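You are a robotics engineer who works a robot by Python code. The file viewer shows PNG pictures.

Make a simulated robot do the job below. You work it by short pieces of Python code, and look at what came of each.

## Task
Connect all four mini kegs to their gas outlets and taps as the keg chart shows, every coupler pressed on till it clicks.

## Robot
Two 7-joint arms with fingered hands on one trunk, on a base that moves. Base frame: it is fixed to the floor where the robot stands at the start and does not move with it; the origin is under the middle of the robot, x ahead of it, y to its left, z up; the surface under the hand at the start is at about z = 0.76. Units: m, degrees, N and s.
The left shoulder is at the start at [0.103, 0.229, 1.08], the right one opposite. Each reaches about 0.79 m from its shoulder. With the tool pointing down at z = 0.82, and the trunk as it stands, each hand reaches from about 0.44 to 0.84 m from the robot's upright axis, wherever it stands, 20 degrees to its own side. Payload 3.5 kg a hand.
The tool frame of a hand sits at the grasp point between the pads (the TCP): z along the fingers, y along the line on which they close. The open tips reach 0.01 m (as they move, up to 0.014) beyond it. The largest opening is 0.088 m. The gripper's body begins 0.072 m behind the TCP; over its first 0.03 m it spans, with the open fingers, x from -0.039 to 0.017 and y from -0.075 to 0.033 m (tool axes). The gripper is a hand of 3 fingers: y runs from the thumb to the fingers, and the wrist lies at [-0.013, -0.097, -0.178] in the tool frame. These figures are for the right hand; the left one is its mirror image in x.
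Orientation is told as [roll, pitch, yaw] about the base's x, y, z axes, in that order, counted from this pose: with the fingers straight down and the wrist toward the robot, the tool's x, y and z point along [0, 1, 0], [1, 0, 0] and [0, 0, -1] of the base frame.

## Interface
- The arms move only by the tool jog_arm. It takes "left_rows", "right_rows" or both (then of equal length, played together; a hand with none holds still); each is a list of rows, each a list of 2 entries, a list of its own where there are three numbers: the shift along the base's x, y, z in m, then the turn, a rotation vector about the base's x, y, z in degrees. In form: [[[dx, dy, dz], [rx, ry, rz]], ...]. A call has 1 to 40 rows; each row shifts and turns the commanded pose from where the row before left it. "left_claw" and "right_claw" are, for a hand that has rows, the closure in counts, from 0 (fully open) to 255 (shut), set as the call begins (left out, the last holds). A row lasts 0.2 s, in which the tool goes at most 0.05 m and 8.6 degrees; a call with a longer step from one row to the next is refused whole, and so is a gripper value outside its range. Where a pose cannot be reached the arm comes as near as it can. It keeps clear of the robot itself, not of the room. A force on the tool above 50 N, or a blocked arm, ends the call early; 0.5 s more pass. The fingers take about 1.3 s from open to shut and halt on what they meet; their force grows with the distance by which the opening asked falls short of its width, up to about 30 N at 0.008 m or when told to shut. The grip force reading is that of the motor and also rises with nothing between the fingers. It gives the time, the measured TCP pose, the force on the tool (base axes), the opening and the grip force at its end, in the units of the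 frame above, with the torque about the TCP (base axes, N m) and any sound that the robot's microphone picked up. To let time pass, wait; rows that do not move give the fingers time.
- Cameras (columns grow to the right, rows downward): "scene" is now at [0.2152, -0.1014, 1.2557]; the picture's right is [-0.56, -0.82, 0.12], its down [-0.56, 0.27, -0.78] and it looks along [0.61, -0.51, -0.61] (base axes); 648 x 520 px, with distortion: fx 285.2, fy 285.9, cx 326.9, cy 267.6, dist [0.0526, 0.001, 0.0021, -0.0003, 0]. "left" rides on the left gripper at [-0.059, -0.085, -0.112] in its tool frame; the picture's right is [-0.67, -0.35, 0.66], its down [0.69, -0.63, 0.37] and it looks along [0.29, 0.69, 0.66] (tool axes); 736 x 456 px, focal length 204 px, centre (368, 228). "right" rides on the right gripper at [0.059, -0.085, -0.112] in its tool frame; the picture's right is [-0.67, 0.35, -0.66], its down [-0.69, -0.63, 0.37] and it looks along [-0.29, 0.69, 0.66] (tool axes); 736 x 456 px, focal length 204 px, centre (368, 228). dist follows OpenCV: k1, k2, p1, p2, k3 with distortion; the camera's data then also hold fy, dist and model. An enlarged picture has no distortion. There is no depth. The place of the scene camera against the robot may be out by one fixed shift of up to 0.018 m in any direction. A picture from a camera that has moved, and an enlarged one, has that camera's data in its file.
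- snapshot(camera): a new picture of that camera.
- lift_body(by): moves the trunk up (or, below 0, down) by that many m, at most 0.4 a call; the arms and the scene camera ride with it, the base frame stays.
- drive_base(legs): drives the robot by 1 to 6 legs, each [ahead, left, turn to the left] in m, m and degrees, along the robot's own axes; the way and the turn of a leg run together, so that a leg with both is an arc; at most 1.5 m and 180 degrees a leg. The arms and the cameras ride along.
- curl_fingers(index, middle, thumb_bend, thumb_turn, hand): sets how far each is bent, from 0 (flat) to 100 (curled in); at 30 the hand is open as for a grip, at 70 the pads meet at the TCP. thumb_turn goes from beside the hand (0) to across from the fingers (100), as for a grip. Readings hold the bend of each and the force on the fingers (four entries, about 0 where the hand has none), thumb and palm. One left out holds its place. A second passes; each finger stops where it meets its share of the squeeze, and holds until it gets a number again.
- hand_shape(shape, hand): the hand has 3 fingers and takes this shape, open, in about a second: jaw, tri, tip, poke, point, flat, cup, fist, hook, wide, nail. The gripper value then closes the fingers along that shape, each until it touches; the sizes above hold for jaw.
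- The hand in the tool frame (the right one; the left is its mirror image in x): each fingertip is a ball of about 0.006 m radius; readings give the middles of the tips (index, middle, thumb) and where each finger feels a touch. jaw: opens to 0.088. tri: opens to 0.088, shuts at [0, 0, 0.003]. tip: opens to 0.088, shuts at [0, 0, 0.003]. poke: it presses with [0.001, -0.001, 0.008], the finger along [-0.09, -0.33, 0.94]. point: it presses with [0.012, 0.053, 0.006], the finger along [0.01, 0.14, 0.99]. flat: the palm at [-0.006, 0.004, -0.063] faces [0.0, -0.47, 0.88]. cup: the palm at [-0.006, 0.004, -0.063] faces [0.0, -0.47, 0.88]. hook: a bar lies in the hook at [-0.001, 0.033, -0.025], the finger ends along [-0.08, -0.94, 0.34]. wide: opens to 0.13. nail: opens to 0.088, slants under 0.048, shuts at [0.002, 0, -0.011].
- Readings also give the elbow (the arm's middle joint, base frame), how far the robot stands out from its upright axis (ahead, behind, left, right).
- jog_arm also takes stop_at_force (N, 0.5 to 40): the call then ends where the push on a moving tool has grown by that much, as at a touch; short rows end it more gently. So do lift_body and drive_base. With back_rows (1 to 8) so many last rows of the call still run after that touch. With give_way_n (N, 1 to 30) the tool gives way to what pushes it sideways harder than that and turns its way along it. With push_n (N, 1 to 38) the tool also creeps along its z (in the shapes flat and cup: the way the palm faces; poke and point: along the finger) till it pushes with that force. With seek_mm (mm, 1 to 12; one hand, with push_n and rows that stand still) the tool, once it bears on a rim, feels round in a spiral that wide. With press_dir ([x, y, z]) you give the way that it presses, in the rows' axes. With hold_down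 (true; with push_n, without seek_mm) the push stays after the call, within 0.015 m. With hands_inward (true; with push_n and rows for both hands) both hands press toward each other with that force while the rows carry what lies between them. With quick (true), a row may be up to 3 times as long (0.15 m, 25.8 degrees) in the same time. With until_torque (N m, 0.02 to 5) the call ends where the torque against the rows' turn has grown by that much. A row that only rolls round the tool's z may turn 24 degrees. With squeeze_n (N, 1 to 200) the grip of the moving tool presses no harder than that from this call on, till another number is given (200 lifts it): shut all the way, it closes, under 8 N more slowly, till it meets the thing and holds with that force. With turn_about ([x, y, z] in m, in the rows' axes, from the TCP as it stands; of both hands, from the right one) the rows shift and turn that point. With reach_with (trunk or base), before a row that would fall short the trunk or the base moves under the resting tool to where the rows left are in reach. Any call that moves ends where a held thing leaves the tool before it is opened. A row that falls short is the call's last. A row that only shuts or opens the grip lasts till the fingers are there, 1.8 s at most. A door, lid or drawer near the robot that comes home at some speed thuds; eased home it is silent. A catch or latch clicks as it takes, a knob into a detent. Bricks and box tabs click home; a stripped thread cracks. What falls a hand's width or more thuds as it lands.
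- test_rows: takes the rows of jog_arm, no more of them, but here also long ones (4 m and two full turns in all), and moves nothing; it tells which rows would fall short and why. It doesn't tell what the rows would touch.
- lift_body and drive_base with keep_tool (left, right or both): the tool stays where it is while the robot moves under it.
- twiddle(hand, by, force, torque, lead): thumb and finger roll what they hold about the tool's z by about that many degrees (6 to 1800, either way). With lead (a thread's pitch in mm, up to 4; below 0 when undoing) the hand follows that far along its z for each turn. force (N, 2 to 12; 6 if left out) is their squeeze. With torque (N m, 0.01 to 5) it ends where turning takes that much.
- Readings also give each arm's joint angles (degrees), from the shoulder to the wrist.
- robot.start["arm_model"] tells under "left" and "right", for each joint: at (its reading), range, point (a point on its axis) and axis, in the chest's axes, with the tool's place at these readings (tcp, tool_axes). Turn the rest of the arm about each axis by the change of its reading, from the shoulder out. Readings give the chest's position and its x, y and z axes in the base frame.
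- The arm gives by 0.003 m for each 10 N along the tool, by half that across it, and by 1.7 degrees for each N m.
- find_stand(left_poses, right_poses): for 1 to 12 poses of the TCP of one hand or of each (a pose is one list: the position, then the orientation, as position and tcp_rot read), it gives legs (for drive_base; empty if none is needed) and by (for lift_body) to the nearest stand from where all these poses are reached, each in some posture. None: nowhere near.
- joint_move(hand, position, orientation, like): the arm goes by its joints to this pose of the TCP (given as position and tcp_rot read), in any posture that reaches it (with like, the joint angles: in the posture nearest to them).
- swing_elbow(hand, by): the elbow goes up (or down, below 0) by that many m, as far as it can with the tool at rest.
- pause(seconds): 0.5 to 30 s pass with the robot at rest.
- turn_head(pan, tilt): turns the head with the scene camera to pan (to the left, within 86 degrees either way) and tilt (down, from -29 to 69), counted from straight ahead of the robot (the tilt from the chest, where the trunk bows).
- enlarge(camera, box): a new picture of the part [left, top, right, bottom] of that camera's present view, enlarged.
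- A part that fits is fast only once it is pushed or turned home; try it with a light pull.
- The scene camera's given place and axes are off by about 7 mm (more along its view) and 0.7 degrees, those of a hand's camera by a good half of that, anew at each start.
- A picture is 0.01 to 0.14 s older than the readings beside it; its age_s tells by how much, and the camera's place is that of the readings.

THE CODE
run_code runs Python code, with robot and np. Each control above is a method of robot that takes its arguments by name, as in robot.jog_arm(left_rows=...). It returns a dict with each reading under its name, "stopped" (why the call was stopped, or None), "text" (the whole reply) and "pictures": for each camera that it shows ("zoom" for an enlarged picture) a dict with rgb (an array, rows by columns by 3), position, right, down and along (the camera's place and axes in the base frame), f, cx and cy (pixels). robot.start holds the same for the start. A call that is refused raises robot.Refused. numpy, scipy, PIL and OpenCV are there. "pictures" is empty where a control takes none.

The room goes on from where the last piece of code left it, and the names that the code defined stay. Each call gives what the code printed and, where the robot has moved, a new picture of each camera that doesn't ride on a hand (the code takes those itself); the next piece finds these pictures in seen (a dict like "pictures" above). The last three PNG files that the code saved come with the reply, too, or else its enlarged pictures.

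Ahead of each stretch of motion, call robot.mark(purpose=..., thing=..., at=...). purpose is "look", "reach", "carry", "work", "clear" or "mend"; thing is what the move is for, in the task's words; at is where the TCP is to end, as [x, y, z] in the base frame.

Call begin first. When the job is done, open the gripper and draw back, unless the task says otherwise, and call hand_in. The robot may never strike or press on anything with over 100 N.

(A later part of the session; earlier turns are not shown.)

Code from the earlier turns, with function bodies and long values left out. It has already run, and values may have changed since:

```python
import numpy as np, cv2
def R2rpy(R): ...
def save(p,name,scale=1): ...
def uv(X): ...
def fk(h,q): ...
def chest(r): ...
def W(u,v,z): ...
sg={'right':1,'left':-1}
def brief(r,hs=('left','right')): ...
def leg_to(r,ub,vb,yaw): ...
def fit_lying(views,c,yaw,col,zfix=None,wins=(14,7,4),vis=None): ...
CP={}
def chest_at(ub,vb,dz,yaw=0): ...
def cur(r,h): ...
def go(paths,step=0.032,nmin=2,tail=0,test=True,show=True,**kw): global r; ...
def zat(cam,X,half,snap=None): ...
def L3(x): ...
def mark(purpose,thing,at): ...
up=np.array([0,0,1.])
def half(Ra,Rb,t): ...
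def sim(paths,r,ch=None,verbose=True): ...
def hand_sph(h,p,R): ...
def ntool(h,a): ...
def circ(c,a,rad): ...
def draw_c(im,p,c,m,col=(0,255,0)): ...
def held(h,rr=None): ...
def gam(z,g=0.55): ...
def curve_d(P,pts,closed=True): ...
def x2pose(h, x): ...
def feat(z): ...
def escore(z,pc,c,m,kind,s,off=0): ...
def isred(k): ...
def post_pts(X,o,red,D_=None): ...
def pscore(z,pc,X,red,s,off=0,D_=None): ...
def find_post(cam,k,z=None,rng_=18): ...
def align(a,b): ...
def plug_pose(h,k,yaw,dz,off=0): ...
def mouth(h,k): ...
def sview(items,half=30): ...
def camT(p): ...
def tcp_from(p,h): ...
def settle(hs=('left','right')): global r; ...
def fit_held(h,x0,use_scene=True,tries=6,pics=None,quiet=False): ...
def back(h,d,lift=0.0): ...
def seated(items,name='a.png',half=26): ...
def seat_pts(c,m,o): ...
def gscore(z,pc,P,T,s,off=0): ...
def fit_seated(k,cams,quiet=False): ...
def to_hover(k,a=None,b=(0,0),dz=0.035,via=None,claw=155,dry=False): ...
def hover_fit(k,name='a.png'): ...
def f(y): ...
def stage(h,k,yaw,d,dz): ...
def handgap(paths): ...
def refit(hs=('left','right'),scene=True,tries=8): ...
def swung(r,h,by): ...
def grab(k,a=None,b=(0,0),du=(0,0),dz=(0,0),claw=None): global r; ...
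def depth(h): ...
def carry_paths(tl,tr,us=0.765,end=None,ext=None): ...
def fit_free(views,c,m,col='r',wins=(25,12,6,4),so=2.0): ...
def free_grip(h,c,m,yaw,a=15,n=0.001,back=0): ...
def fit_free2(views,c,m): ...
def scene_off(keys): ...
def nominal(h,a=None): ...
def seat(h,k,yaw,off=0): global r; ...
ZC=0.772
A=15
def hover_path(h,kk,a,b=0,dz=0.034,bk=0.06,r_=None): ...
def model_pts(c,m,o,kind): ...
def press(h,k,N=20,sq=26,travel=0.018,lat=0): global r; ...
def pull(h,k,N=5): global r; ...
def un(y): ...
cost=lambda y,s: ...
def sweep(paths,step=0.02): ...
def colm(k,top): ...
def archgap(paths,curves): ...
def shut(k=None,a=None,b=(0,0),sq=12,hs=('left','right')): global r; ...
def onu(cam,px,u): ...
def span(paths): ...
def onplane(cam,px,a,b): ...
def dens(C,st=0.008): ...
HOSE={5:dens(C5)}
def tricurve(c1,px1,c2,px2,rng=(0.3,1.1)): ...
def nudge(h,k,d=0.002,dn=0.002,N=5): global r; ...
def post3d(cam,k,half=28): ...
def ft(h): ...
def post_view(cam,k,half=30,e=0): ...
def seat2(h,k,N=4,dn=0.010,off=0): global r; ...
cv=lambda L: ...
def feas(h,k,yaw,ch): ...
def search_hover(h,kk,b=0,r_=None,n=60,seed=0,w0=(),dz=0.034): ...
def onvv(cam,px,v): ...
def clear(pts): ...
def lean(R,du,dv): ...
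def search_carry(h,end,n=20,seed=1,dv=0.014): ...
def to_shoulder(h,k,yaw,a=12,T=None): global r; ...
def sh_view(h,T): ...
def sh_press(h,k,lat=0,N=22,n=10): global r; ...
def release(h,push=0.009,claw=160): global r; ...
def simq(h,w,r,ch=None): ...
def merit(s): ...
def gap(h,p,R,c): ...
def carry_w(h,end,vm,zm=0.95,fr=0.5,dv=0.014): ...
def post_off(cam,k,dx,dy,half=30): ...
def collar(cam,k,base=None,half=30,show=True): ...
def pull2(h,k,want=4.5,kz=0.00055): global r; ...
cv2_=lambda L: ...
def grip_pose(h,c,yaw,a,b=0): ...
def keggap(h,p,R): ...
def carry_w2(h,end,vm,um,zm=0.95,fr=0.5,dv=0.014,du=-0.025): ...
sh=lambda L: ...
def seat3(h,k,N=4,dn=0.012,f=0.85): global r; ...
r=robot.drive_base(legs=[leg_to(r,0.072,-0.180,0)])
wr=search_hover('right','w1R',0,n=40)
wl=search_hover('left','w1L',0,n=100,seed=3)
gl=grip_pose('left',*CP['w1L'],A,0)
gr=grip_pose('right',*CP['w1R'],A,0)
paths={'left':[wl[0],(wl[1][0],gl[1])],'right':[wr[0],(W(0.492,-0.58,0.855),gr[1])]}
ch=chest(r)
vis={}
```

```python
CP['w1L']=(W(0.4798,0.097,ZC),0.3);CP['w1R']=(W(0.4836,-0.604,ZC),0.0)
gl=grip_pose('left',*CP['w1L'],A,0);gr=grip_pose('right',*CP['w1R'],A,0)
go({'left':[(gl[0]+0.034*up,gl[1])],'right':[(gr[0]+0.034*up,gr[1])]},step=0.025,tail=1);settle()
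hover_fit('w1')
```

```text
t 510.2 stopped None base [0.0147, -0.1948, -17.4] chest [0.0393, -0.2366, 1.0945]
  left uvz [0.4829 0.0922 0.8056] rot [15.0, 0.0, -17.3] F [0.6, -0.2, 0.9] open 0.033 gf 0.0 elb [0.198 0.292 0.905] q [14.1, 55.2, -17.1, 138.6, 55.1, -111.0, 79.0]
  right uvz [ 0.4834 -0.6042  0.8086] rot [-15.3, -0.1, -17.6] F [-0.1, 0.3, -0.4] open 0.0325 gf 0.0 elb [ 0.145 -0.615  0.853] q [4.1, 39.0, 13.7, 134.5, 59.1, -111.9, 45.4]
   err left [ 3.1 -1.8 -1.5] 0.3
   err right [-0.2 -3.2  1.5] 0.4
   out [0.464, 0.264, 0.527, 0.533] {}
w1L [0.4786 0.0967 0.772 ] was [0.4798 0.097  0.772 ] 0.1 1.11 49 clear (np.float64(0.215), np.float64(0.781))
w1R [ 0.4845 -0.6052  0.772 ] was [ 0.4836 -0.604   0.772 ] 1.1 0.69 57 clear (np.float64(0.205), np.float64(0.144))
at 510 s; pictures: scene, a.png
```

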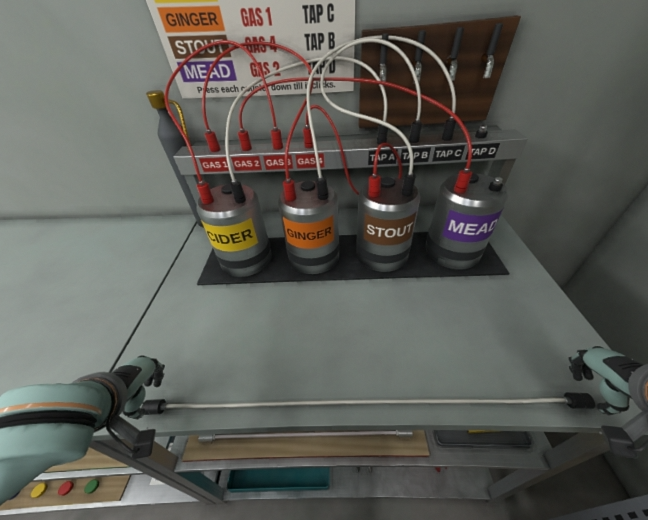

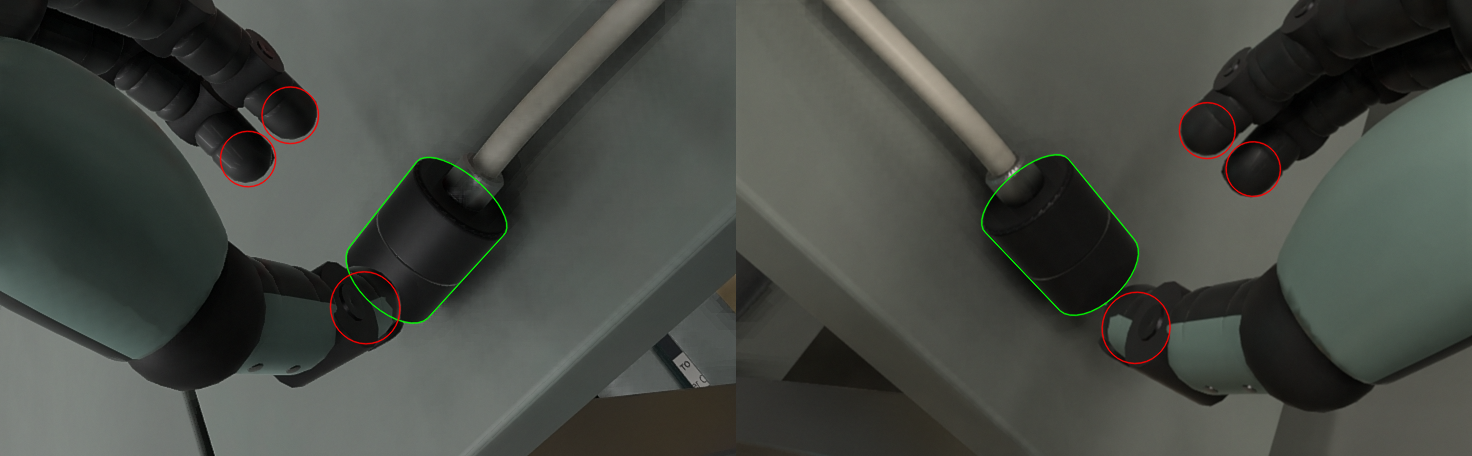

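```python
CP['w1L']=(CP['w1L'][0],0.2);CP['w1R']=(CP['w1R'][0],0.3)
if grab('w1'):
    shut('w1')
    for hh in sg: nominal(hh)
    refit()
    for hh in sg: depth(hh)
```

```text
t 512.5 stopped None base [0.0147, -0.1948, -17.4] chest [0.0402, -0.2368, 1.0935]
  left uvz [0.4803 0.0957 0.7738] rot [14.8, -0.2, -17.1] F [0.3, 0.4, 0.7] open 0.033 gf 0.0 elb [0.187 0.298 0.904] q [11.5, 55.6, -21.1, 135.6, 46.5, -102.7, 77.2]
  right uvz [ 0.4844 -0.6012  0.7706] rot [-15.2, 0.2, -17.2] F [-0.7, 0.0, 2.2] open 0.0326 gf 0.1 elb [ 0.13  -0.596  0.837] q [1.6, 34.7, 11.3, 131.0, 50.3, -103.3, 38.5]
   err left [1.7 2.  0.7] 0.3
   err right [-0.   1.  -2.5] 0.3
   out [0.464, 0.264, 0.529, 0.511] {}
settled err {'left': array([-0.5,  1.7,  0.7]), 'right': array([ 1. ,  1.7, -1.5])}
t 513.9 stopped None base [0.0147, -0.1948, -17.4] chest [0.0404, -0.2369, 1.0935]
  left uvz [0.4803 0.094  0.7738] rot [14.7, -0.1, -17.0] F [-0.9, -0.5, 1.0] open 0.0187 gf 11.9 elb [0.187 0.296 0.901] q [11.8, 55.2, -21.4, 135.6, 46.4, -103.1, 77.4]
  right uvz [ 0.4838 -0.6024  0.7717] rot [-15.2, 0.2, -17.2] F [0.0, 0.3, 0.4] open 0.0189 gf 8.9 elb [ 0.13  -0.6    0.836] q [1.5, 34.8, 11.4, 131.1, 50.4, -103.2, 38.4]
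left [6.4, 4.1, 0.0, 0.0, 10.8, 0.0] [[-0.0048, 0.0151, 0.0031], [0.0089, 0.0146, 0.0032], [0.0005, -0.0145, 0.0015]]
right [6.2, 3.6, 0.1, 0.0, 9.4, 0.0] [[0.0051, 0.0137, 0.0028], [-0.0104, 0.0151, 0.0029], [0.0002, -0.0149, 0.0018]]
left in hand mm [ 1.9 -0.   0. ] tilt [17.7 -1.3] off [ 10. -11.] score -76.4 tipdist [15.8 14.8 14.6] along [-5.8  7.3 -0.6]
     mouths [(np.float64(-76.4), [15.0, -0.4, 4.2], [18.0, -1.0]), (np.float64(-75.5), [15.2, 0.1, 5.1], [18.0, -1.0]), (np.float64(-74.7), [14.8, -0.0, 4.4], [18.0, -1.0])]
     [6.4, 4.1, 0.0, 0.0, 10.8, 0.0]
right in hand mm [-3.3  0.2  0.7] tilt [16.3 -0.9] off [-2. -3.] score -73.2 tipdist [14.1 15.  15.3] along [-7.7  7.2 -2.8]
     mouths [(np.float64(-73.2), [-16.4, 0.0, 4.6], [16.0, -1.0]), (np.float64(-73.1), [-16.4, -0.4, 4.3], [16.0, -2.0]), (np.float64(-72.9), [-16.3, -0.2, 4.5], [16.0, -1.0])]
     [6.2, 3.6, 0.1, 0.0, 9.4, 0.0]
    right tips beyond the axis, mm (index, middle, thumb) [4.3 0.1 2. ]
    left tips beyond the axis, mm (index, middle, thumb) [5.  0.9 1.9]
at 514 s; pictures: scene, l.png, r.png
```

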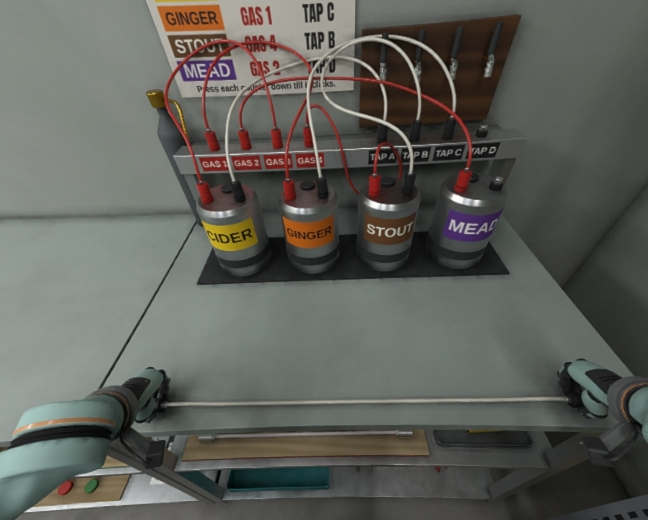

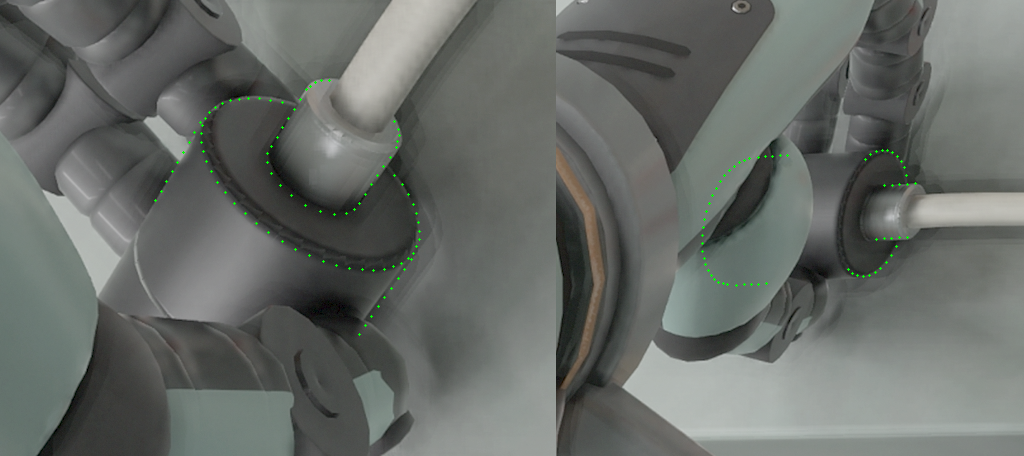

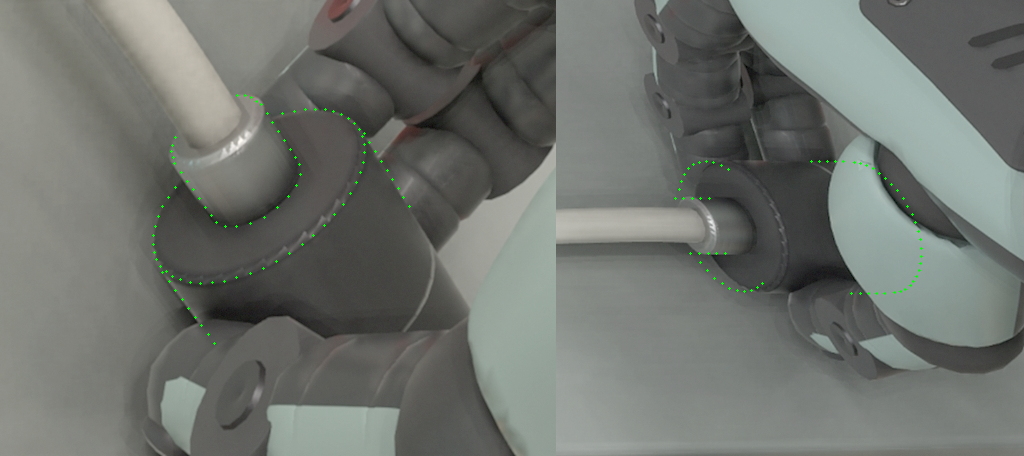

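```python
for ub,vb,yb in ((0.175,-0.27,0),(0.175,-0.31,0),(0.175,-0.35,0),(0.175,-0.38,0),(0.16,-0.30,-12),(0.15,-0.30,-25)):
    ch=chest_at(ub,vb,0.03,yb)
    print('stand',ub,vb,yb)
    for hh,k,yaws in(('right','TD',(5,15,25)),('left','Mb',(25,32,40))):
        for yaw in yaws:
            e,q,cl,d=feas(hh,k,yaw,ch);print('   ',hh,k,yaw,round(e,4),q.round(),np.round(cl,3),round(d,3))
```

```text
stand 0.175 -0.27 0
    right TD 5 0.0 [ 72.  13.   5.  66. -20. -73. 142.] [0.184 0.226] 0.524
    right TD 15 0.0001 [ 68.  17.   4.  71.  -7. -67. 131.] [0.173 0.215] 0.511
    right TD 25 0.0001 [ 66.  22.   4.  73.   7. -61. 119.] [0.171 0.2  ] 0.506
    left Mb 25 0.0642 [ 87. -14. -35.  52.  -3. -86. 166.] [0.232 0.383] 0.554
    left Mb 32 0.0372 [ 90. -19. -34.  43.  -7. -81. 170.] [0.241 0.363] 0.568
    left Mb 40 0.0325 [ 86. -16. -34.  49.  -7. -73. 161.] [0.229 0.383] 0.558
stand 0.175 -0.31 0
    right TD 5 0.0 [ 73.   9.   3.  64. -23. -75. 145.] [0.188 0.186] 0.529
    right TD 15 0.0001 [ 70.  13.   2.  70. -11. -69. 134.] [0.175 0.186] 0.513
    right TD 25 0.0001 [ 67.  18.   2.  73.   3. -63. 123.] [0.17  0.173] 0.506
    left Mb 25 0.0477 [ 81. -14. -33.  57.  -8. -89. 166.] [0.211 0.363] 0.544
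    left Mb 32 0.021 [ 84. -19. -31.  49. -13. -83. 168.] [0.221 0.346] 0.558
    left Mb 40 0.0001 [ 84. -20. -29.  45. -18. -75. 168.] [0.219 0.343] 0.565
stand 0.175 -0.35 0
    right TD 5 0.0 [ 76.   5.   2.  61. -27. -77. 150.] [0.197 0.146] 0.536
    right TD 15 0.0003 [ 72.   9.   0.  68. -15. -71. 138.] [0.18  0.146] 0.519
    right TD 25 0.0001 [ 69.  14.  -0.  72.  -2. -65. 127.] [0.172 0.144] 0.508
    left Mb 25 0.0302 [ 74. -21. -20.  61. -25. -85. 158.] [0.183 0.341] 0.535
    left Mb 32 0.0001 [ 80. -20. -26.  51. -21. -85. 169.] [0.204 0.323] 0.554
    left Mb 40 0.0001 [ 73. -20. -21.  60. -25. -74. 155.] [0.179 0.343] 0.537
stand 0.175 -0.38 0
    right TD 5 0.0001 [ 78.   2.   1.  57. -29. -78. 153.] [0.205 0.116] 0.544
    right TD 15 0.0 [ 73.   6.  -1.  66. -18. -72. 141.] [0.186 0.116] 0.525
    right TD 25 0.0002 [ 70.  11.  -2.  71.  -5. -66. 130.] [0.176 0.116] 0.513
    left Mb 25 0.0201 [ 70. -21. -19.  65. -27. -86. 157.] [0.17 0.33] 0.526
    left Mb 32 0.0 [ 73. -18. -25.  62. -22. -85. 163.] [0.177 0.323] 0.534
    left Mb 40 0.0002 [ 67. -18. -22.  69. -22. -75. 149.] [0.157 0.343] 0.517
stand 0.16 -0.3 -12
    right TD 5 0.0058 [102.   2. -12.  11. -29. -54. 167.] [0.302 0.183] 0.59
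    right TD 15 0.0002 [ 91.   5.  -8.  31. -20. -50. 147.] [0.269 0.182] 0.581
    right TD 25 0.0001 [ 87.   9.  -9.  38.  -6. -43. 129.] [0.256 0.174] 0.574
    left Mb 25 0.0269 [ 75. -16. -12.  58. -29. -87. 161.] [0.188 0.339] 0.541
    left Mb 32 0.0 [ 78. -18. -12.  50. -33. -83. 167.] [0.201 0.323] 0.556
    left Mb 40 0.0 [ 73. -15. -15.  60. -27. -77. 157.] [0.178 0.343] 0.538
stand 0.15 -0.3 -25
    right TD 5 0.0882 [ 90.  -7. -14.  39. -20. -60. 152.] [0.253 0.178] 0.572
    right TD 15 0.0604 [109.  -2. -88.  13.  40. -38. 168.] [0.313 0.18 ] 0.59
    right TD 25 0.0595 [104.   6. -68.  26.  25. -35. 158.] [0.313 0.157] 0.585
    left Mb 25 0.0001 [ 70. -12.  -3.  63. -38. -93. 166.] [0.168 0.309] 0.531
    left Mb 32 0.0 [ 66.  -9.  -6.  71. -33. -87. 158.] [0.15  0.323] 0.512
    left Mb 40 0.0001 [ 62.  -5.  -8.  78. -26. -82. 149.] [0.136 0.343] 0.493
at 514 s; pictures: none, as the robot has not moved
```

```python
for yaw in (28,32,35,38,42):
    print('left yaw',yaw,[gap('left',*plug_pose('left','Mb',yaw,dz),colm('Mr',0.03))-0.0075 for dz in (0.011,-0.015)], 'Sb ref',gap('left',*plug_pose('left','Sb',yaw,-0.015),colm('Sr',0.03))-0.0075)
for yaw in (0,10,15,20,25,30):
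    g=[plug_pose('right','TD',yaw,dz) for dz in (0.011,-0.015)]
    print('right yaw',yaw,'TC',[round(gap('right',*x,colm('TC',0.08))-0.0075,3) for x in g],'Mr',[gap('right',*x,np.vstack([colm('Mr',0.06),HOSE[4]])) for x in g],'Mb',[gap('right',*x,colm('Mb',0.001)) for x in g])
for dz in (0.03,0,-0.03):
  for vb in (-0.31,-0.33,-0.35):
    ch=chest_at(0.178,vb,dz,0)
    print(dz,vb,[(yaw,round(feas('left','Mb',yaw,ch)[0],3),feas('left','Mb',yaw,ch)[1].round()[[1,3,6]].tolist()) for yaw in (30,33,36)])
print(robot.start['arm_model']['left'])
```

```text
left yaw 28 [np.float64(0.0075), np.float64(0.0025000000000000005)] Sb ref 0.0034999999999999996
left yaw 32 [np.float64(0.0055), np.float64(-0.0014999999999999996)] Sb ref -0.0004999999999999996
left yaw 35 [np.float64(0.0034999999999999996), np.float64(-0.0034999999999999996)] Sb ref -0.0034999999999999996
left yaw 38 [np.float64(0.0014999999999999996), np.float64(-0.0065)] Sb ref -0.0065
left yaw 42 [np.float64(-0.0004999999999999996), np.float64(-0.0095)] Sb ref -0.0095
right yaw 0 TC [np.float64(0.028), np.float64(0.028)] Mr [np.float64(-0.018), np.float64(-0.027)] Mb [np.float64(0.077), np.float64(0.054)]
right yaw 10 TC [np.float64(0.036), np.float64(0.036)] Mr [np.float64(0.002), np.float64(-0.004)] Mb [np.float64(0.067), np.float64(0.043)]
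right yaw 15 TC [np.float64(0.04), np.float64(0.04)] Mr [np.float64(0.014), np.float64(0.008)] Mb [np.float64(0.065), np.float64(0.039)]
right yaw 20 TC [np.float64(0.04), np.float64(0.04)] Mr [np.float64(0.025), np.float64(0.02)] Mb [np.float64(0.063), np.float64(0.037)]
right yaw 25 TC [np.float64(0.04), np.float64(0.04)] Mr [np.float64(0.036), np.float64(0.032)] Mb [np.float64(0.063), np.float64(0.037)]
right yaw 30 TC [np.float64(0.04), np.float64(0.04)] Mr [np.float64(0.048), np.float64(0.044)] Mb [np.float64(0.064), np.float64(0.039)]
0.03 -0.31 [(30, np.float64(0.041), [-19.0, 59.0, 154.0]), (33, np.float64(0.021), [-18.0, 51.0, 167.0]), (36, np.float64(0.02), [-17.0, 54.0, 163.0])]
0.03 -0.33 [(30, np.float64(0.034), [-19.0, 62.0, 153.0]), (33, np.float64(0.014), [-18.0, 55.0, 166.0]), (36, np.float64(0.0), [-21.0, 49.0, 168.0])]
0.03 -0.35 [(30, np.float64(0.007), [-19.0, 54.0, 169.0]), (33, np.float64(0.0), [-20.0, 54.0, 168.0]), (36, np.float64(0.0), [-19.0, 57.0, 164.0])]
0 -0.31 [(30, np.float64(0.019), [-20.0, 52.0, 168.0]), (33, np.float64(0.018), [-19.0, 55.0, 164.0]), (36, np.float64(0.018), [-18.0, 58.0, 160.0])]
0 -0.33 [(30, np.float64(0.012), [-20.0, 55.0, 167.0]), (33, np.float64(0.012), [-18.0, 58.0, 163.0]), (36, np.float64(0.0), [-21.0, 55.0, 164.0])]
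0 -0.35 [(30, np.float64(0.0), [-21.0, 55.0, 169.0]), (33, np.float64(0.0), [-20.0, 59.0, 164.0]), (36, np.float64(0.0), [-19.0, 62.0, 161.0])]
-0.03 -0.31 [(30, np.float64(0.019), [-20.0, 55.0, 164.0]), (33, np.float64(0.019), [-19.0, 58.0, 161.0]), (36, np.float64(0.0), [-19.0, 51.0, 170.0])]
-0.03 -0.33 [(30, np.float64(0.013), [-20.0, 59.0, 163.0]), (33, np.float64(0.0), [-19.0, 56.0, 169.0]), (36, np.float64(0.0), [-18.0, 59.0, 165.0])]
-0.03 -0.35 [(30, np.float64(0.0), [-20.0, 59.0, 167.0]), (33, np.float64(0.0), [-21.0, 63.0, 161.0]), (36, np.float64(0.0), [-19.0, 66.0, 158.0])]
{'at': [157.74, 45.22, -83.44, 89.3, 145.16, -113.62, 116.33], 'range': [[-66.0, 170.0], [-23.0, 147.0], [-147.0, 147.0], [2.0, 144.0], [-164.0, 164.0], [-164.0, 164.0], [-172.0, 172.0]], 'point': [[0.045, 0.2012, -0.0084], [0.0531, 0.2582, 0.0267], [0.0836, 0.2789, 0.1092], [0.1568, 0.2991, 0.3079], [0.1729, 0.2173, 0.3554], [0.1863, 0.0287, 0.4004], [0.2296, 0.0265, 0.3665]], 'axis': [[-0.0074, -0.9627, -0.2703], [-0.9252, -0.0959, 0.3671], [-0.3383, -0.2293, -0.9127], [0.9388, -0.0153, -0.3441], [-0.069, 0.9704, -0.2315], [-0.8687, 0.377, -0.3214], [-0.7867, 0.0393, 0.6161]], 'slides': [False, False, False, False, False, False, False], 'tcp': [0.3255, 0.0071, 0.2543], 'tool_axes': [[0.0101, 0.9987, -0.0508], [0.9664, 0.0033, 0.257], [0.2568, -0.0517, -0.9651]]}
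at 514 s; pictures: none, as the robot has not moved
```

```python
YL=32;YR=23
def P6(g): return L3(g[0])+L3(R2rpy(g[1]))
o=robot.find_stand(left_poses=[P6(plug_pose('left','Mb',YL,dz)) for dz in (0.03,-0.02)],right_poses=[P6(plug_pose('right','TD',YR,dz)) for dz in (0.02,-0.015)]);print(o['text'][:500])
endL=(W(0.595,0.075,1.01),lean(plug_pose('left','Mb',22,0)[1],2,0))
endR=(W(0.625,-0.395,1.075),lean(plug_pose('right','TD',20,0)[1],2,0))
for vmL,vmR,zm,fr in ((0.045,-0.505,0.95,0.5),(0.06,-0.49,0.95,0.5),(0.06,-0.49,0.97,0.45)):
    paths={'left':carry_w('left',endL,vmL,zm-0.01,fr,0.006),'right':carry_w('right',endR,vmR,zm+0.01,fr,0.02)}
    print(vmL,vmR,zm,fr);span(paths);sim(paths,r)
    for hh in sg: print(hh,{k:np.round(v,3) for k,v in simq(hh,paths[hh],r).items()})
```

```text
legs: [[0.075, -0.225, 0.0]]
by: -0.1
0.045 -0.505 0.95 0.5
span [0.652, 0.64, 0.627, 0.615, 0.602, 0.589, 0.576, 0.564, 0.553, 0.542, 0.534, 0.527, 0.522, 0.517, 0.512, 0.507, 0.502, 0.497, 0.492, 0.488, 0.483, 0.479, 0.477, 0.476]
tiltL [4.0, 6.0, 8.0, 12.0, 16.0, 19.0, 23.0, 27.0, 31.0, 35.0, 39.0, 43.0, 47.0, 51.0, 55.0, 60.0, 64.0, 68.0, 72.0, 76.0, 80.0, 84.0, 87.0, 88.0]
tiltR [2.0, 3.0, 6.0, 10.0, 14.0, 17.0, 21.0, 25.0, 29.0, 33.0, 38.0, 42.0, 46.0, 50.0, 54.0, 59.0, 63.0, 67.0, 72.0, 76.0, 80.0, 84.0, 87.0, 88.0]
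left 24 maxerr 0.0261 min table 0.189 min rack 0.781 qend [  25.   34.    0.  142.   29. -105.  149.] q6 min -125.0
right 24 maxerr 0.0787 min table 0.192 min rack 0.002 qend [-58. 128.  80. 118.  62. -63. 170.] q6 min -125.0
left hand would fall short: row 4, 5, 6, 7, 13 (row 4: joint 4 at its end (1 is at the shoulder); short by 0.013 m and 3.0 degrees; another posture of the arm reaches the last pose; with reach_with the robot looks for a place from which the rows are in reach)
left fingertips at the last pose, as now bent (base frame): [[0.605, -0.098, 1.013], [0.601, -0.095, 1.0], [0.584, -0.12, 1.009]]
right fing
right {'err': np.float64(0.075), 'table': np.float64(0.194), 'rack': np.float64(0.01), 'q': array([-56.034, 128.829,  80.845, 117.577,  65.92 , -66.846, 169.9  ]), 'q6': np.float64(-123.397), 'q7': np.float64(169.9), 'q2': np.float64(128.829), 'q4': np.float64(142.0)}
left {'err': np.float64(0.036), 'table': np.float64(0.184), 'rack': np.float64(0.781), 'q': array([  25.615,   33.67 ,    0.039,  139.121,   28.019, -102.984,  147.424]), 'q6': np.float64(-123.932), 'q7': np.float64(147.424), 'q2': np.float64(43.477), 'q4': np.float64(139.121)}
0.06 -0.49 0.95 0.5
span [0.652, 0.64, 0.627, 0.614, 0.601, 0.589, 0.576, 0.564, 0.553, 0.543, 0.535, 0.527, 0.522, 0.516, 0.511, 0.506, 0.501, 0.496, 0.492, 0.488, 0.483, 0.48, 0.477, 0.476]
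tiltL [4.0, 6.0, 8.0, 12.0, 16.0, 19.0, 23.0, 27.0, 31.0, 35.0, 39.0, 43.0, 47.0, 51.0, 55.0, 60.0, 64.0, 68.0, 72.0, 76.0, 80.0, 84.0, 87.0, 88.0]
tiltR [2.0, 3.0, 6.0, 10.0, 14.0, 17.0, 21.0, 25.0, 29.0, 33.0, 38.0, 42.0, 46.0, 50.0, 54.0, 59.0, 63.0, 67.0, 72.0, 76.0, 80.0, 84.0, 87.0, 88.0]
left 24 maxerr 0.024 min table 0.189 min rack 0.781 qend [  25.   34.    0.  142.   29. -105.  149.] q6 min -125.0
right 24 maxerr 0.0119 min table 0.114 min rack 0.001 qend [  50.   13.  -11.  135.   21. -132.  149.] q6 min -137.0
left hand would fall short: row 4, 5, 6, 7, 16 (row 4: joint 4 at its end (1 is at the shoulder); short by 0.013 m and 3.0 degrees; another posture of the arm reaches the last pose; with reach_with the robot looks for a place from which the rows are in reach)
left fingertips at the last pose, as now bent (base frame): [[0.605, -0.098, 1.013], [0.601, -0.095, 1.0], [0.584, -0.12, 1.009]]
right fing
right {'err': np.float64(0.014), 'table': np.float64(0.114), 'rack': np.float64(0.001), 'q': array([  50.273,   12.772,  -11.167,  134.832,   20.813, -131.626,  148.412]), 'q6': np.float64(-136.045), 'q7': np.float64(148.412), 'q2': np.float64(78.827), 'q4': np.float64(141.407)}
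left {'err': np.float64(0.033), 'table': np.float64(0.184), 'rack': np.float64(0.781), 'q': array([  25.614,   33.67 ,    0.039,  139.123,   28.02 , -102.986,  147.425]), 'q6': np.float64(-123.47), 'q7': np.float64(147.425), 'q2': np.float64(53.269), 'q4': np.float64(139.123)}
0.06 -0.49 0.97 0.45
span [0.652, 0.64, 0.627, 0.613, 0.598, 0.583, 0.569, 0.555, 0.543, 0.533, 0.525, 0.519, 0.513, 0.508, 0.504, 0.499, 0.495, 0.491, 0.487, 0.484, 0.481, 0.478, 0.476, 0.476]
tiltL [4.0, 6.0, 8.0, 12.0, 16.0, 19.0, 23.0, 27.0, 31.0, 35.0, 39.0, 43.0, 47.0, 51.0, 55.0, 60.0, 64.0, 68.0, 72.0, 76.0, 80.0, 84.0, 87.0, 88.0]
tiltR [2.0, 3.0, 6.0, 10.0, 14.0, 17.0, 21.0, 25.0, 29.0, 33.0, 38.0, 42.0, 46.0, 50.0, 54.0, 59.0, 63.0, 67.0, 72.0, 76.0, 80.0, 84.0, 87.0, 88.0]
left 24 maxerr 0.0235 min table 0.188 min rack 0.781 qend [  25.   34.    0.  141.   29. -105.  149.] q6 min -125.0
right 24 maxerr 0.0066 min table 0.129 min rack 0.002 qend [  53.   24.  -17.  135.   34. -140.  166.] q6 min -146.0
left hand would fall short: row 4, 5, 6, 7 (row 4: joint 4 at its end (1 is at the shoulder); short by 0.012 m and 2.0 degrees; another posture of the arm reaches the last pose; with reach_with the robot looks for a place from which the rows are in reach)
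left fingertips at the last pose, as now bent (base frame): [[0.605, -0.098, 1.013], [0.601, -0.095, 1.0], [0.584, -0.119, 1.009]]
right fingert
right {'err': np.float64(0.009), 'table': np.float64(0.13), 'rack': np.float64(0.0), 'q': array([  52.976,   24.229,  -16.899,  135.01 ,   35.026, -140.721,  166.624]), 'q6': np.float64(-146.128), 'q7': np.float64(166.624), 'q2': np.float64(76.203), 'q4': np.float64(141.939)}
left {'err': np.float64(0.033), 'table': np.float64(0.184), 'rack': np.float64(0.781), 'q': array([  25.627,   33.663,    0.039,  139.088,   28.006, -102.956,  147.405]), 'q6': np.float64(-124.747), 'q7': np.float64(147.405), 'q2': np.float64(59.392), 'q4': np.float64(139.088)}
at 514 s; pictures: scene
```

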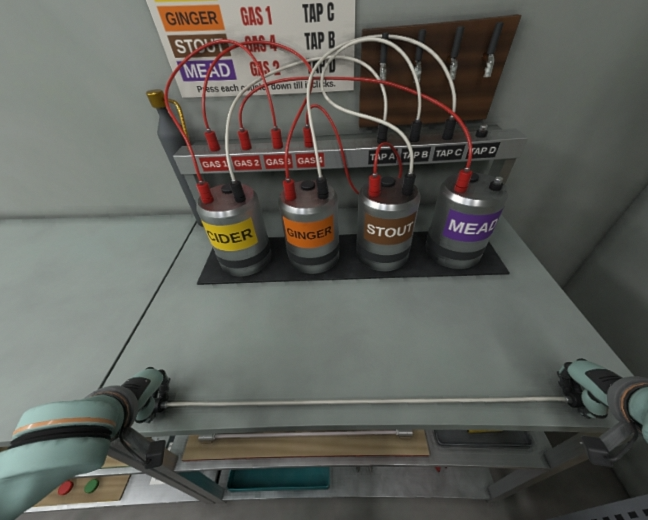

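```python
def srch(h,mk,lo,hi,n=70,seed=0):
    rg=np.random.default_rng(seed);res=[]
    for i in range(n):
        a=rg.uniform(lo,hi);w=mk(a);s_=simq(h,w,r);res.append((merit(s_),i,a,w,s_))
    res.sort(key=lambda x:-x[0])
    for b_ in res[:4]: print(h,round(b_[0],3),b_[2].round(3),{k:np.round(v,3).tolist() for k,v in b_[4].items()})
    return res
def mkw(h):
    p,R=cur(r,h)
    def mk(a):
        du,dv,um,vm,zm,fr,ue,ve,ze,yaw=a
        end=(W(ue,ve,ze),lean(plug_pose(h,'Mb' if h=='left' else 'TD',yaw,0)[1],2,0))
        return [(p+W(du,sg[h]*dv,0.04),half(R,end[1],0.05)),(W(um,vm,zm),half(R,end[1],fr)),end]
    return mk
resR=srch('right',mkw('right'),[0.015,0.005,0.56,-0.56,0.90,0.4,0.63,-0.42,1.04,12],[0.04,0.02,0.64,-0.51,0.97,0.6,0.67,-0.39,1.075,23])
resL=srch('left',mkw('left'),[0.015,0.005,0.56,0.03,0.90,0.4,0.63,0.06,1.0,15],[0.04,0.015,0.64,0.08,0.96,0.6,0.66,0.10,1.03,28])
```

```text
right 0.15 [ 0.03   0.005  0.618 -0.559  0.953  0.503  0.667 -0.418  1.069 12.734] {'err': 0.0, 'table': 0.113, 'rack': 0.156, 'q': [50.704, -0.627, -1.779, 124.642, -3.734, -110.836, 128.382], 'q6': -119.171, 'q7': 128.382, 'q2': 29.359, 'q4': 132.359}
right 0.15 [ 0.035  0.005  0.629 -0.558  0.951  0.435  0.665 -0.404  1.05  16.65 ] {'err': 0.0, 'table': 0.113, 'rack': 0.152, 'q': [46.817, 0.171, -4.001, 125.995, -1.593, -107.925, 128.508], 'q6': -121.391, 'q7': 128.508, 'q2': 30.838, 'q4': 132.08}
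right 0.15 [ 0.033  0.018  0.614 -0.542  0.94   0.513  0.667 -0.408  1.046 21.646] {'err': 0.0, 'table': 0.118, 'rack': 0.162, 'q': [45.327, -1.498, 0.851, 127.25, 2.636, -102.467, 120.194], 'q6': -119.943, 'q7': 120.194, 'q2': 28.025, 'q4': 132.543}
right 0.15 [ 0.034  0.012  0.602 -0.521  0.929  0.547  0.658 -0.392  1.044 20.019] {'err': 0.0, 'table': 0.124, 'rack': 0.161, 'q': [44.587, -4.995, -2.355, 127.712, -3.406, -102.753, 121.086], 'q6': -117.421, 'q7': 121.086, 'q2': 26.769, 'q4': 134.219}
left 0.14 [ 0.039  0.01   0.636  0.032  0.904  0.406  0.65   0.069  1.017 25.34 ] {'err': 0.0, 'table': 0.156, 'rack': 0.78, 'q': [31.956, 23.702, 5.051, 131.537, 26.871, -97.296, 132.164], 'q6': -110.533, 'q7': 132.164, 'q2': 41.702, 'q4': 136.766}
left 0.14 [ 0.035  0.007  0.63   0.033  0.92   0.43   0.644  0.092  1.007 15.676] {'err': 0.0, 'table': 0.156, 'rack': 0.78, 'q': [30.756, 24.378, 1.867, 131.686, 18.714, -102.397, 140.813], 'q6': -114.434, 'q7': 140.813, 'q2': 41.942, 'q4': 136.948}
left 0.139 [ 0.031  0.014  0.574  0.037  0.907  0.415  0.646  0.067  1.024 15.294] {'err': 0.0, 'table': 0.147, 'rack': 0.776, 'q': [35.783, 21.824, -1.107, 131.879, 18.357, -109.619, 143.134], 'q6': -118.571, 'q7': 143.134, 'q2': 42.201, 'q4': 138.062}
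left 0.139 [ 0.036  0.011  0.598  0.043  0.904  0.404  0.647  0.068  1.029 16.397] {'err': 0.0, 'table': 0.146, 'rack': 0.78, 'q': [36.323, 21.185, 0.568, 131.886, 19.647, -108.965, 140.769], 'q6': -114.073, 'q7': 140.769, 'q2': 42.865, 'q4': 136.9}
at 514 s; pictures: none, as the robot has not moved
```

```python
paths={'left':mkw('left')([0.036,0.010,0.61,0.045,0.925,0.47,0.645,0.075,1.02,22]),'right':mkw('right')([0.034,0.014,0.612,-0.528,0.945,0.5,0.66,-0.405,1.06,20])}
span(paths);sim(paths,r);handgap(paths)
for hh in sg: print(hh,{k:np.round(v,3).tolist() for k,v in simq(hh,paths[hh],r).items()})
```

```text
span [0.652, 0.642, 0.63, 0.619, 0.608, 0.596, 0.586, 0.576, 0.567, 0.559, 0.554, 0.55, 0.547, 0.542, 0.537, 0.531, 0.525, 0.518, 0.511, 0.504, 0.496, 0.489, 0.484, 0.482]
tiltL [4.0, 5.0, 8.0, 11.0, 15.0, 19.0, 23.0, 27.0, 31.0, 35.0, 39.0, 43.0, 47.0, 51.0, 55.0, 59.0, 64.0, 68.0, 72.0, 76.0, 80.0, 84.0, 87.0, 88.0]
tiltR [2.0, 3.0, 6.0, 10.0, 14.0, 17.0, 21.0, 25.0, 29.0, 33.0, 38.0, 42.0, 46.0, 50.0, 54.0, 59.0, 63.0, 67.0, 71.0, 76.0, 80.0, 84.0, 87.0, 88.0]
left 24 maxerr 0.0002 min table 0.157 min rack 0.78 qend [  32.   24.    4.  133.   25. -101.  136.] q6 min -112.0
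right 24 maxerr 0.0001 min table 0.115 min rack 0.162 qend [  48.   -0.   -1.  128.    3. -109.  125.] q6 min -121.0
every row is in reach
left fingertips at the last pose, as now bent (base frame): [[0.652, -0.113, 1.024], [0.649, -0.11, 1.01], [0.631, -0.135, 1.019]]
right fingertips at the last pose, as now bent (base frame): [[0.515, -0.598, 1.063], [0.51, -0.599, 1.049], [0.511, -0.569, 1.059]]
hand gap 0.324 keg gap 0.138
right {'err': 0.0, 'table': 0.115, 'rack': 0.162, 'q': [47.616, -0.299, -1.256, 128.217, 3.197, -108.636, 124.521], 'q6': -121.065, 'q7': 124.521, 'q2': 27.768, 'q4': 132.367}
left {'err': 0.0, 'table': 0.156, 'rack': 0.78, 'q': [32.261, 24.161, 3.998, 132.564, 25.119, -101.104, 135.946], 'q6': -112.176, 'q7': 135.946, 'q2': 44.312, 'q4': 136.832}
at 514 s; pictures: scene
```

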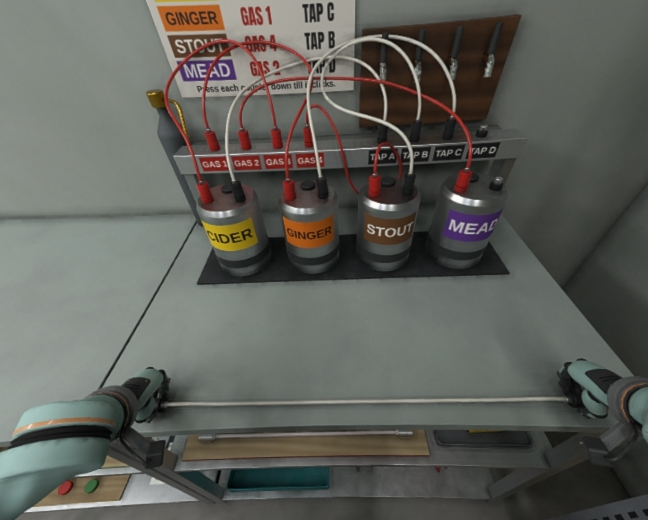

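```python
mark('carry','last white beer line to TAP D',plug_pose('right','TD',YR,0.011)[0])
go(paths,squeeze_n=10);settle();ch=chest(r)
print(clear(fk('right',r['right_joint angles'])[2]@ch[1].T+ch[0]))
refit()
for hh in sg: depth(hh)
ch2=chest_at(0.175,-0.355,0.03);print('after drive',clear(fk('right',r['right_joint angles'])[2]@ch2[1].T+ch2[0]))
```

```text
t 519.7 stopped None base [0.0147, -0.1948, -17.4] chest [0.0421, -0.2366, 1.0941]
  left uvz [0.6453 0.0736 1.0203] rot [-70.5, -0.8, 50.8] F [-0.2, -0.2, -0.3] open 0.0178 gf 10.4 elb [0.289 0.162 0.835] q [31.8, 24.1, 3.1, 131.8, 23.5, -99.6, 135.9]
  right uvz [ 0.6603 -0.4066  1.0596] rot [72.2, -0.5, -87.2] F [-0.3, 0.4, 0.1] open 0.0196 gf 6.8 elb [ 0.355 -0.435  0.853] q [47.1, 9.9, -6.6, 127.9, 10.5, -113.4, 136.6]
   err left [ 0.3 -1.4  0.3] 0.3
   err right [ 0.3 -1.6 -0.4] 0.5
   out [0.606, 0.264, 0.387, 0.339] {}
(np.float64(0.112), np.float64(0.296))
left in hand mm [2.5 0.4 1. ] tilt [15.3  0.3] off [7. 5.] score -83.6 tipdist [14.3 14.2 15.4] along [-7.7  6.8 -1.7]
     mouths [(np.float64(-83.6), [15.8, 0.4, 4.6], [15.0, 0.0]), (np.float64(-83.3), [15.7, -0.1, 4.0], [15.0, -0.0]), (np.float64(-82.3), [15.7, -0.3, 3.6], [14.0, -0.0])]
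     [5.2, 4.1, 0.0, 0.0, 9.3, 0.0]
right in hand mm [-3.6 -0.3 -0.4] tilt [ 7.2 -0.6] off [-0. 12.] score -66.6 tipdist [15.7 15.3 16.9] along [-8.   5.6 -2.7]
     mouths [(np.float64(-66.6), [-17.2, -0.4, 1.3], [7.0, -1.0]), (np.float64(-60.8), [-16.8, -1.1, 0.4], [7.0, -1.0]), (np.float64(-56.7), [-17.0, -0.2, 1.6], [8.0, -0.0])]
     [3.5, 2.8, 0.0, 0.1, 6.3, 0.0]
    right tips beyond the axis, mm (index, middle, thumb) [4.3 2.6 3.5]
    left tips beyond the axis, mm (index, middle, thumb) [4.8 0.5 1.8]
after drive (np.float64(0.079), np.float64(0.133))
at 520 s; pictures: scene, l.png, r.png
```

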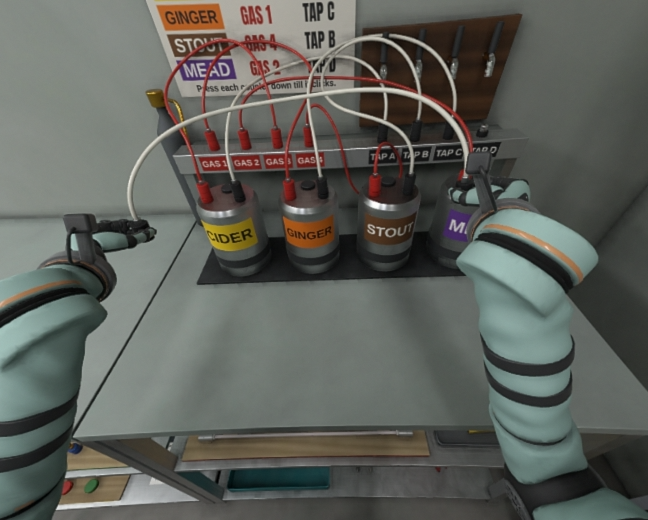

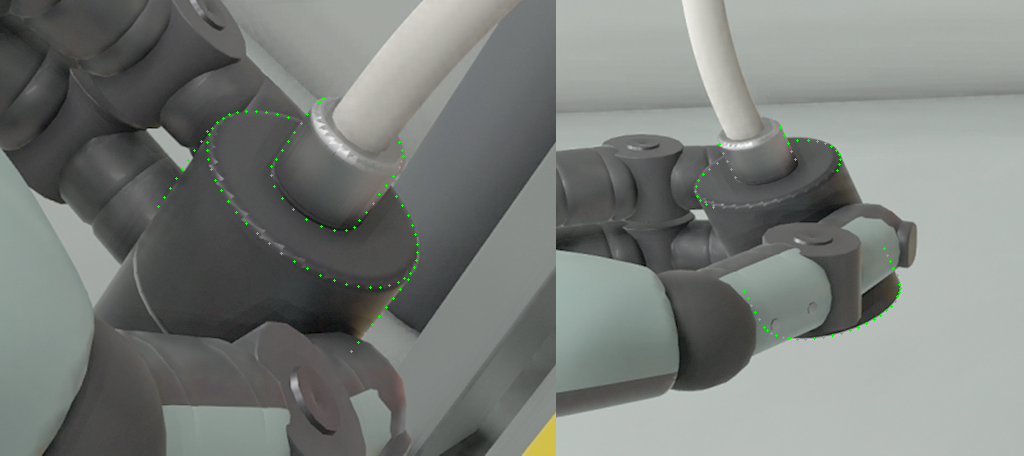

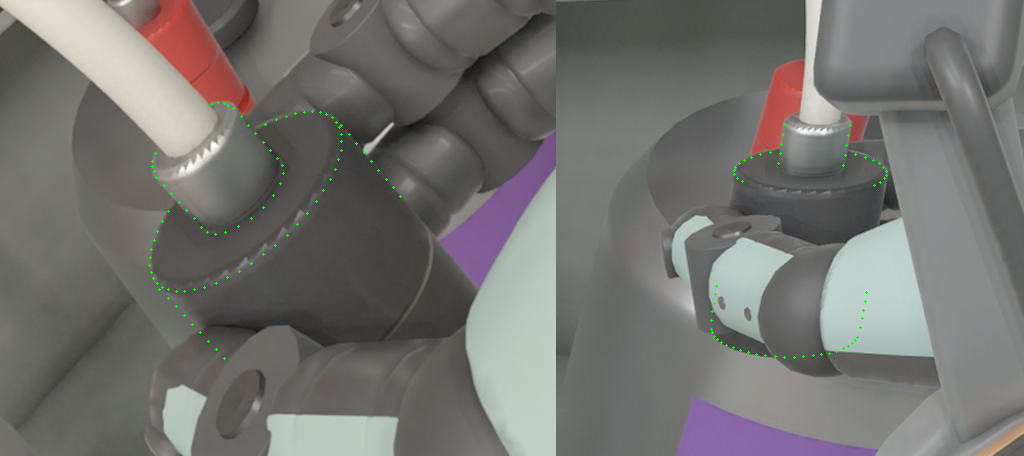

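```python
r=robot.drive_base(legs=[leg_to(r,0.175,-0.355,0)]);brief(r);settle();ch=chest(r)
print(r.get('heard'),uv(np.r_[r['robot x, y, heading'][:2],0]),clear(fk('right',r['right_joint angles'])[2]@ch[1].T+ch[0]))
refit()
for hh in sg: depth(hh)
```

```text
t 522.0 stopped None base [0.0581, -0.3926, -17.3] chest [0.0971, -0.4037, 1.0888]
  left uvz [ 0.7485 -0.1006  1.0144] rot [-70.3, -0.5, 50.6] F [-0.4, -0.4, -0.2] open 0.0179 gf 9.8 elb [ 0.406 -0.032  0.832] q [35.1, 21.1, -0.9, 132.0, 20.4, -104.2, 136.7]
  right uvz [ 0.7641 -0.5792  1.057 ] rot [71.9, -0.2, -87.3] F [-0.3, -0.6, -0.2] open 0.0197 gf 7.0 elb [ 0.449 -0.626  0.849] q [45.1, 12.0, -1.9, 128.9, 14.8, -111.4, 135.3]
None [ 0.1722 -0.3576  0.    ] (np.float64(0.082), np.float64(0.139))
left in hand mm [1.9 0.  0.5] tilt [16.8 -2.3] off [-1.  1.] score -78.6 tipdist [14.5 14.9 15.1] along [-7.4  6.9 -0.2]
     mouths [(np.float64(-78.6), [15.0, -0.5, 4.5], [17.0, -2.0]), (np.float64(-77.0), [15.2, -0.2, 4.8], [17.0, -2.0]), (np.float64(-76.9), [15.2, -0.1, 4.9], [17.0, -2.0])]
     [5.2, 4.1, 0.1, 0.0, 9.3, 0.1]
right in hand mm [-3.3 -0.8 -0.9] tilt [ 7.2 -1.8] off [-9.  7.] score -69.9 tipdist [15.7 15.6 16.6] along [-8.6  5.3 -2. ]
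     mouths [(np.float64(-69.9), [-16.8, -1.2, 0.8], [7.0, -2.0]), (np.float64(-69.7), [-16.8, -1.0, 1.0], [7.0, -1.0]), (np.float64(-69.4), [-17.1, -1.0, 1.2], [7.0, -2.0])]
     [4.1, 2.2, 0.0, 0.1, 6.2, 0.0]
    right tips beyond the axis, mm (index, middle, thumb) [4.8 3.3 3.9]
    left tips beyond the axis, mm (index, middle, thumb) [5.2 0.5 2.1]
at 523 s; pictures: scene, l.png, r.png
```

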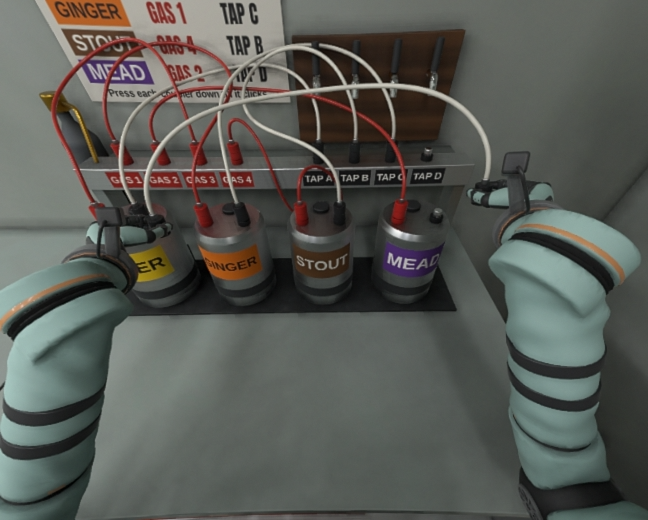

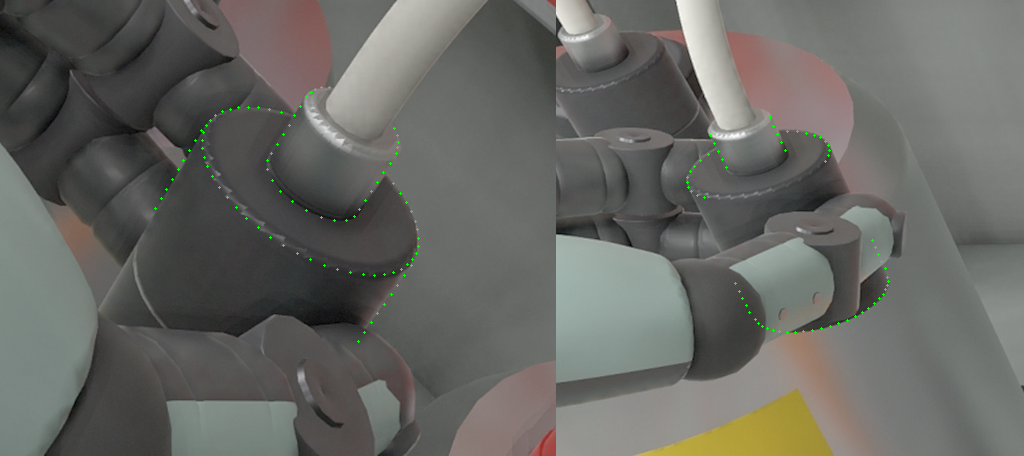

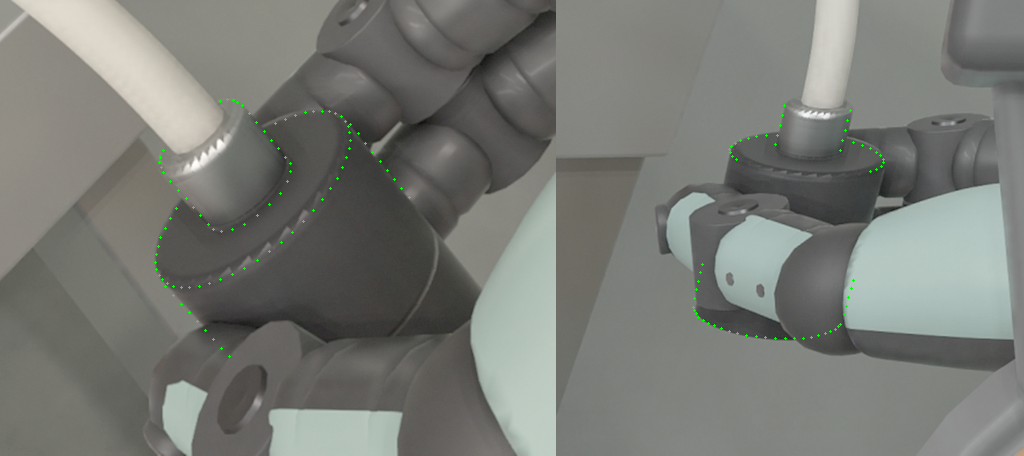

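```python
YR=23
gT=plug_pose('right','TD',YR,0.011);pl,Rl=cur(r,'left')
paths={'right':[(gT[0]+W(-0.06,-0.012,0.010),gT[1]),gT],'left':[(W(0.745,-0.145,1.025),Rl),(W(0.743,-0.16,1.028),lean(plug_pose('left','Mb',26,0)[1],2,0))]}
span(paths);sim(paths,r);handgap(paths)
archgap(paths,{'Mr':np.vstack([colm('Mr',0.06),HOSE[4]]),'Mb':colm('Mb',0.001),'TC':colm('TC',0.1),'Gr':colm('Gr',0.1),'Gb':colm('Gb',0.1)})
gP=plug_pose('right','TD',YR,-0.016);print('pressed',gap('right',*gP,colm('Mb',0.001)),gap('right',*gP,np.vstack([colm('Mr',0.06),HOSE[4]])))
C,rr=hand_sph('right',*gP);print('lowest',[(uv(c).round(3).tolist(),round(c[2]-x,3)) for c,x in zip(C,rr) if c[2]-x<1.018])
```

```text
span [0.478, 0.472, 0.467, 0.464, 0.463, 0.464, 0.467, 0.468]
tiltL [87.0, 87.0, 87.0, 87.0, 87.0, 87.0, 88.0, 88.0]
tiltR [80.0, 82.0, 84.0, 87.0, 89.0, 90.0, 90.0, 90.0]
right 8 maxerr 0.0001 min table 0.09 min rack 0.122 qend [ 67.  22. -11.  73.  -4. -61. 145.] q6 min -110.0
left 8 maxerr 0.0002 min table 0.068 min rack 0.603 qend [  40.   16.   -8.  134.   18. -110.  138.] q6 min -113.0
every row is in reach
left fingertips at the last pose, as now bent (base frame): [[0.673, -0.368, 1.036], [0.67, -0.365, 1.023], [0.651, -0.389, 1.032]]
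right fingertips at the last pose, as now bent (base frame): [[0.771, -0.844, 1.068], [0.769, -0.845, 1.054], [0.766, -0.815, 1.062]]
hand gap 0.303 keg gap 0.061
right 13 {'Mr': (np.float64(0.029), 12), 'Mb': (np.float64(0.041), 12), 'TC': (np.float64(0.048), 12), 'Gr': (np.float64(0.364), 12), 'Gb': (np.float64(0.295), 12)}
left 13 {'Mr': (np.float64(0.271), 12), 'Mb': (np.float64(0.386), 12), 'TC': (np.float64(0.381), 12), 'Gr': (np.float64(0.07), 5), 'Gb': (np.float64(0.087), 12)}
pressed 0.014 0.027
lowest [([0.913, -0.597, 1.038], np.float64(1.008)), ([0.908, -0.561, 1.036], np.float64(1.016)), ([0.876, -0.564, 1.033], np.float64(1.001)), ([0.839, -0.56, 1.035], np.float64(0.995)), ([0.778, -0.544, 1.04], np.float64(0.99))]
at 523 s; pictures: scene
```

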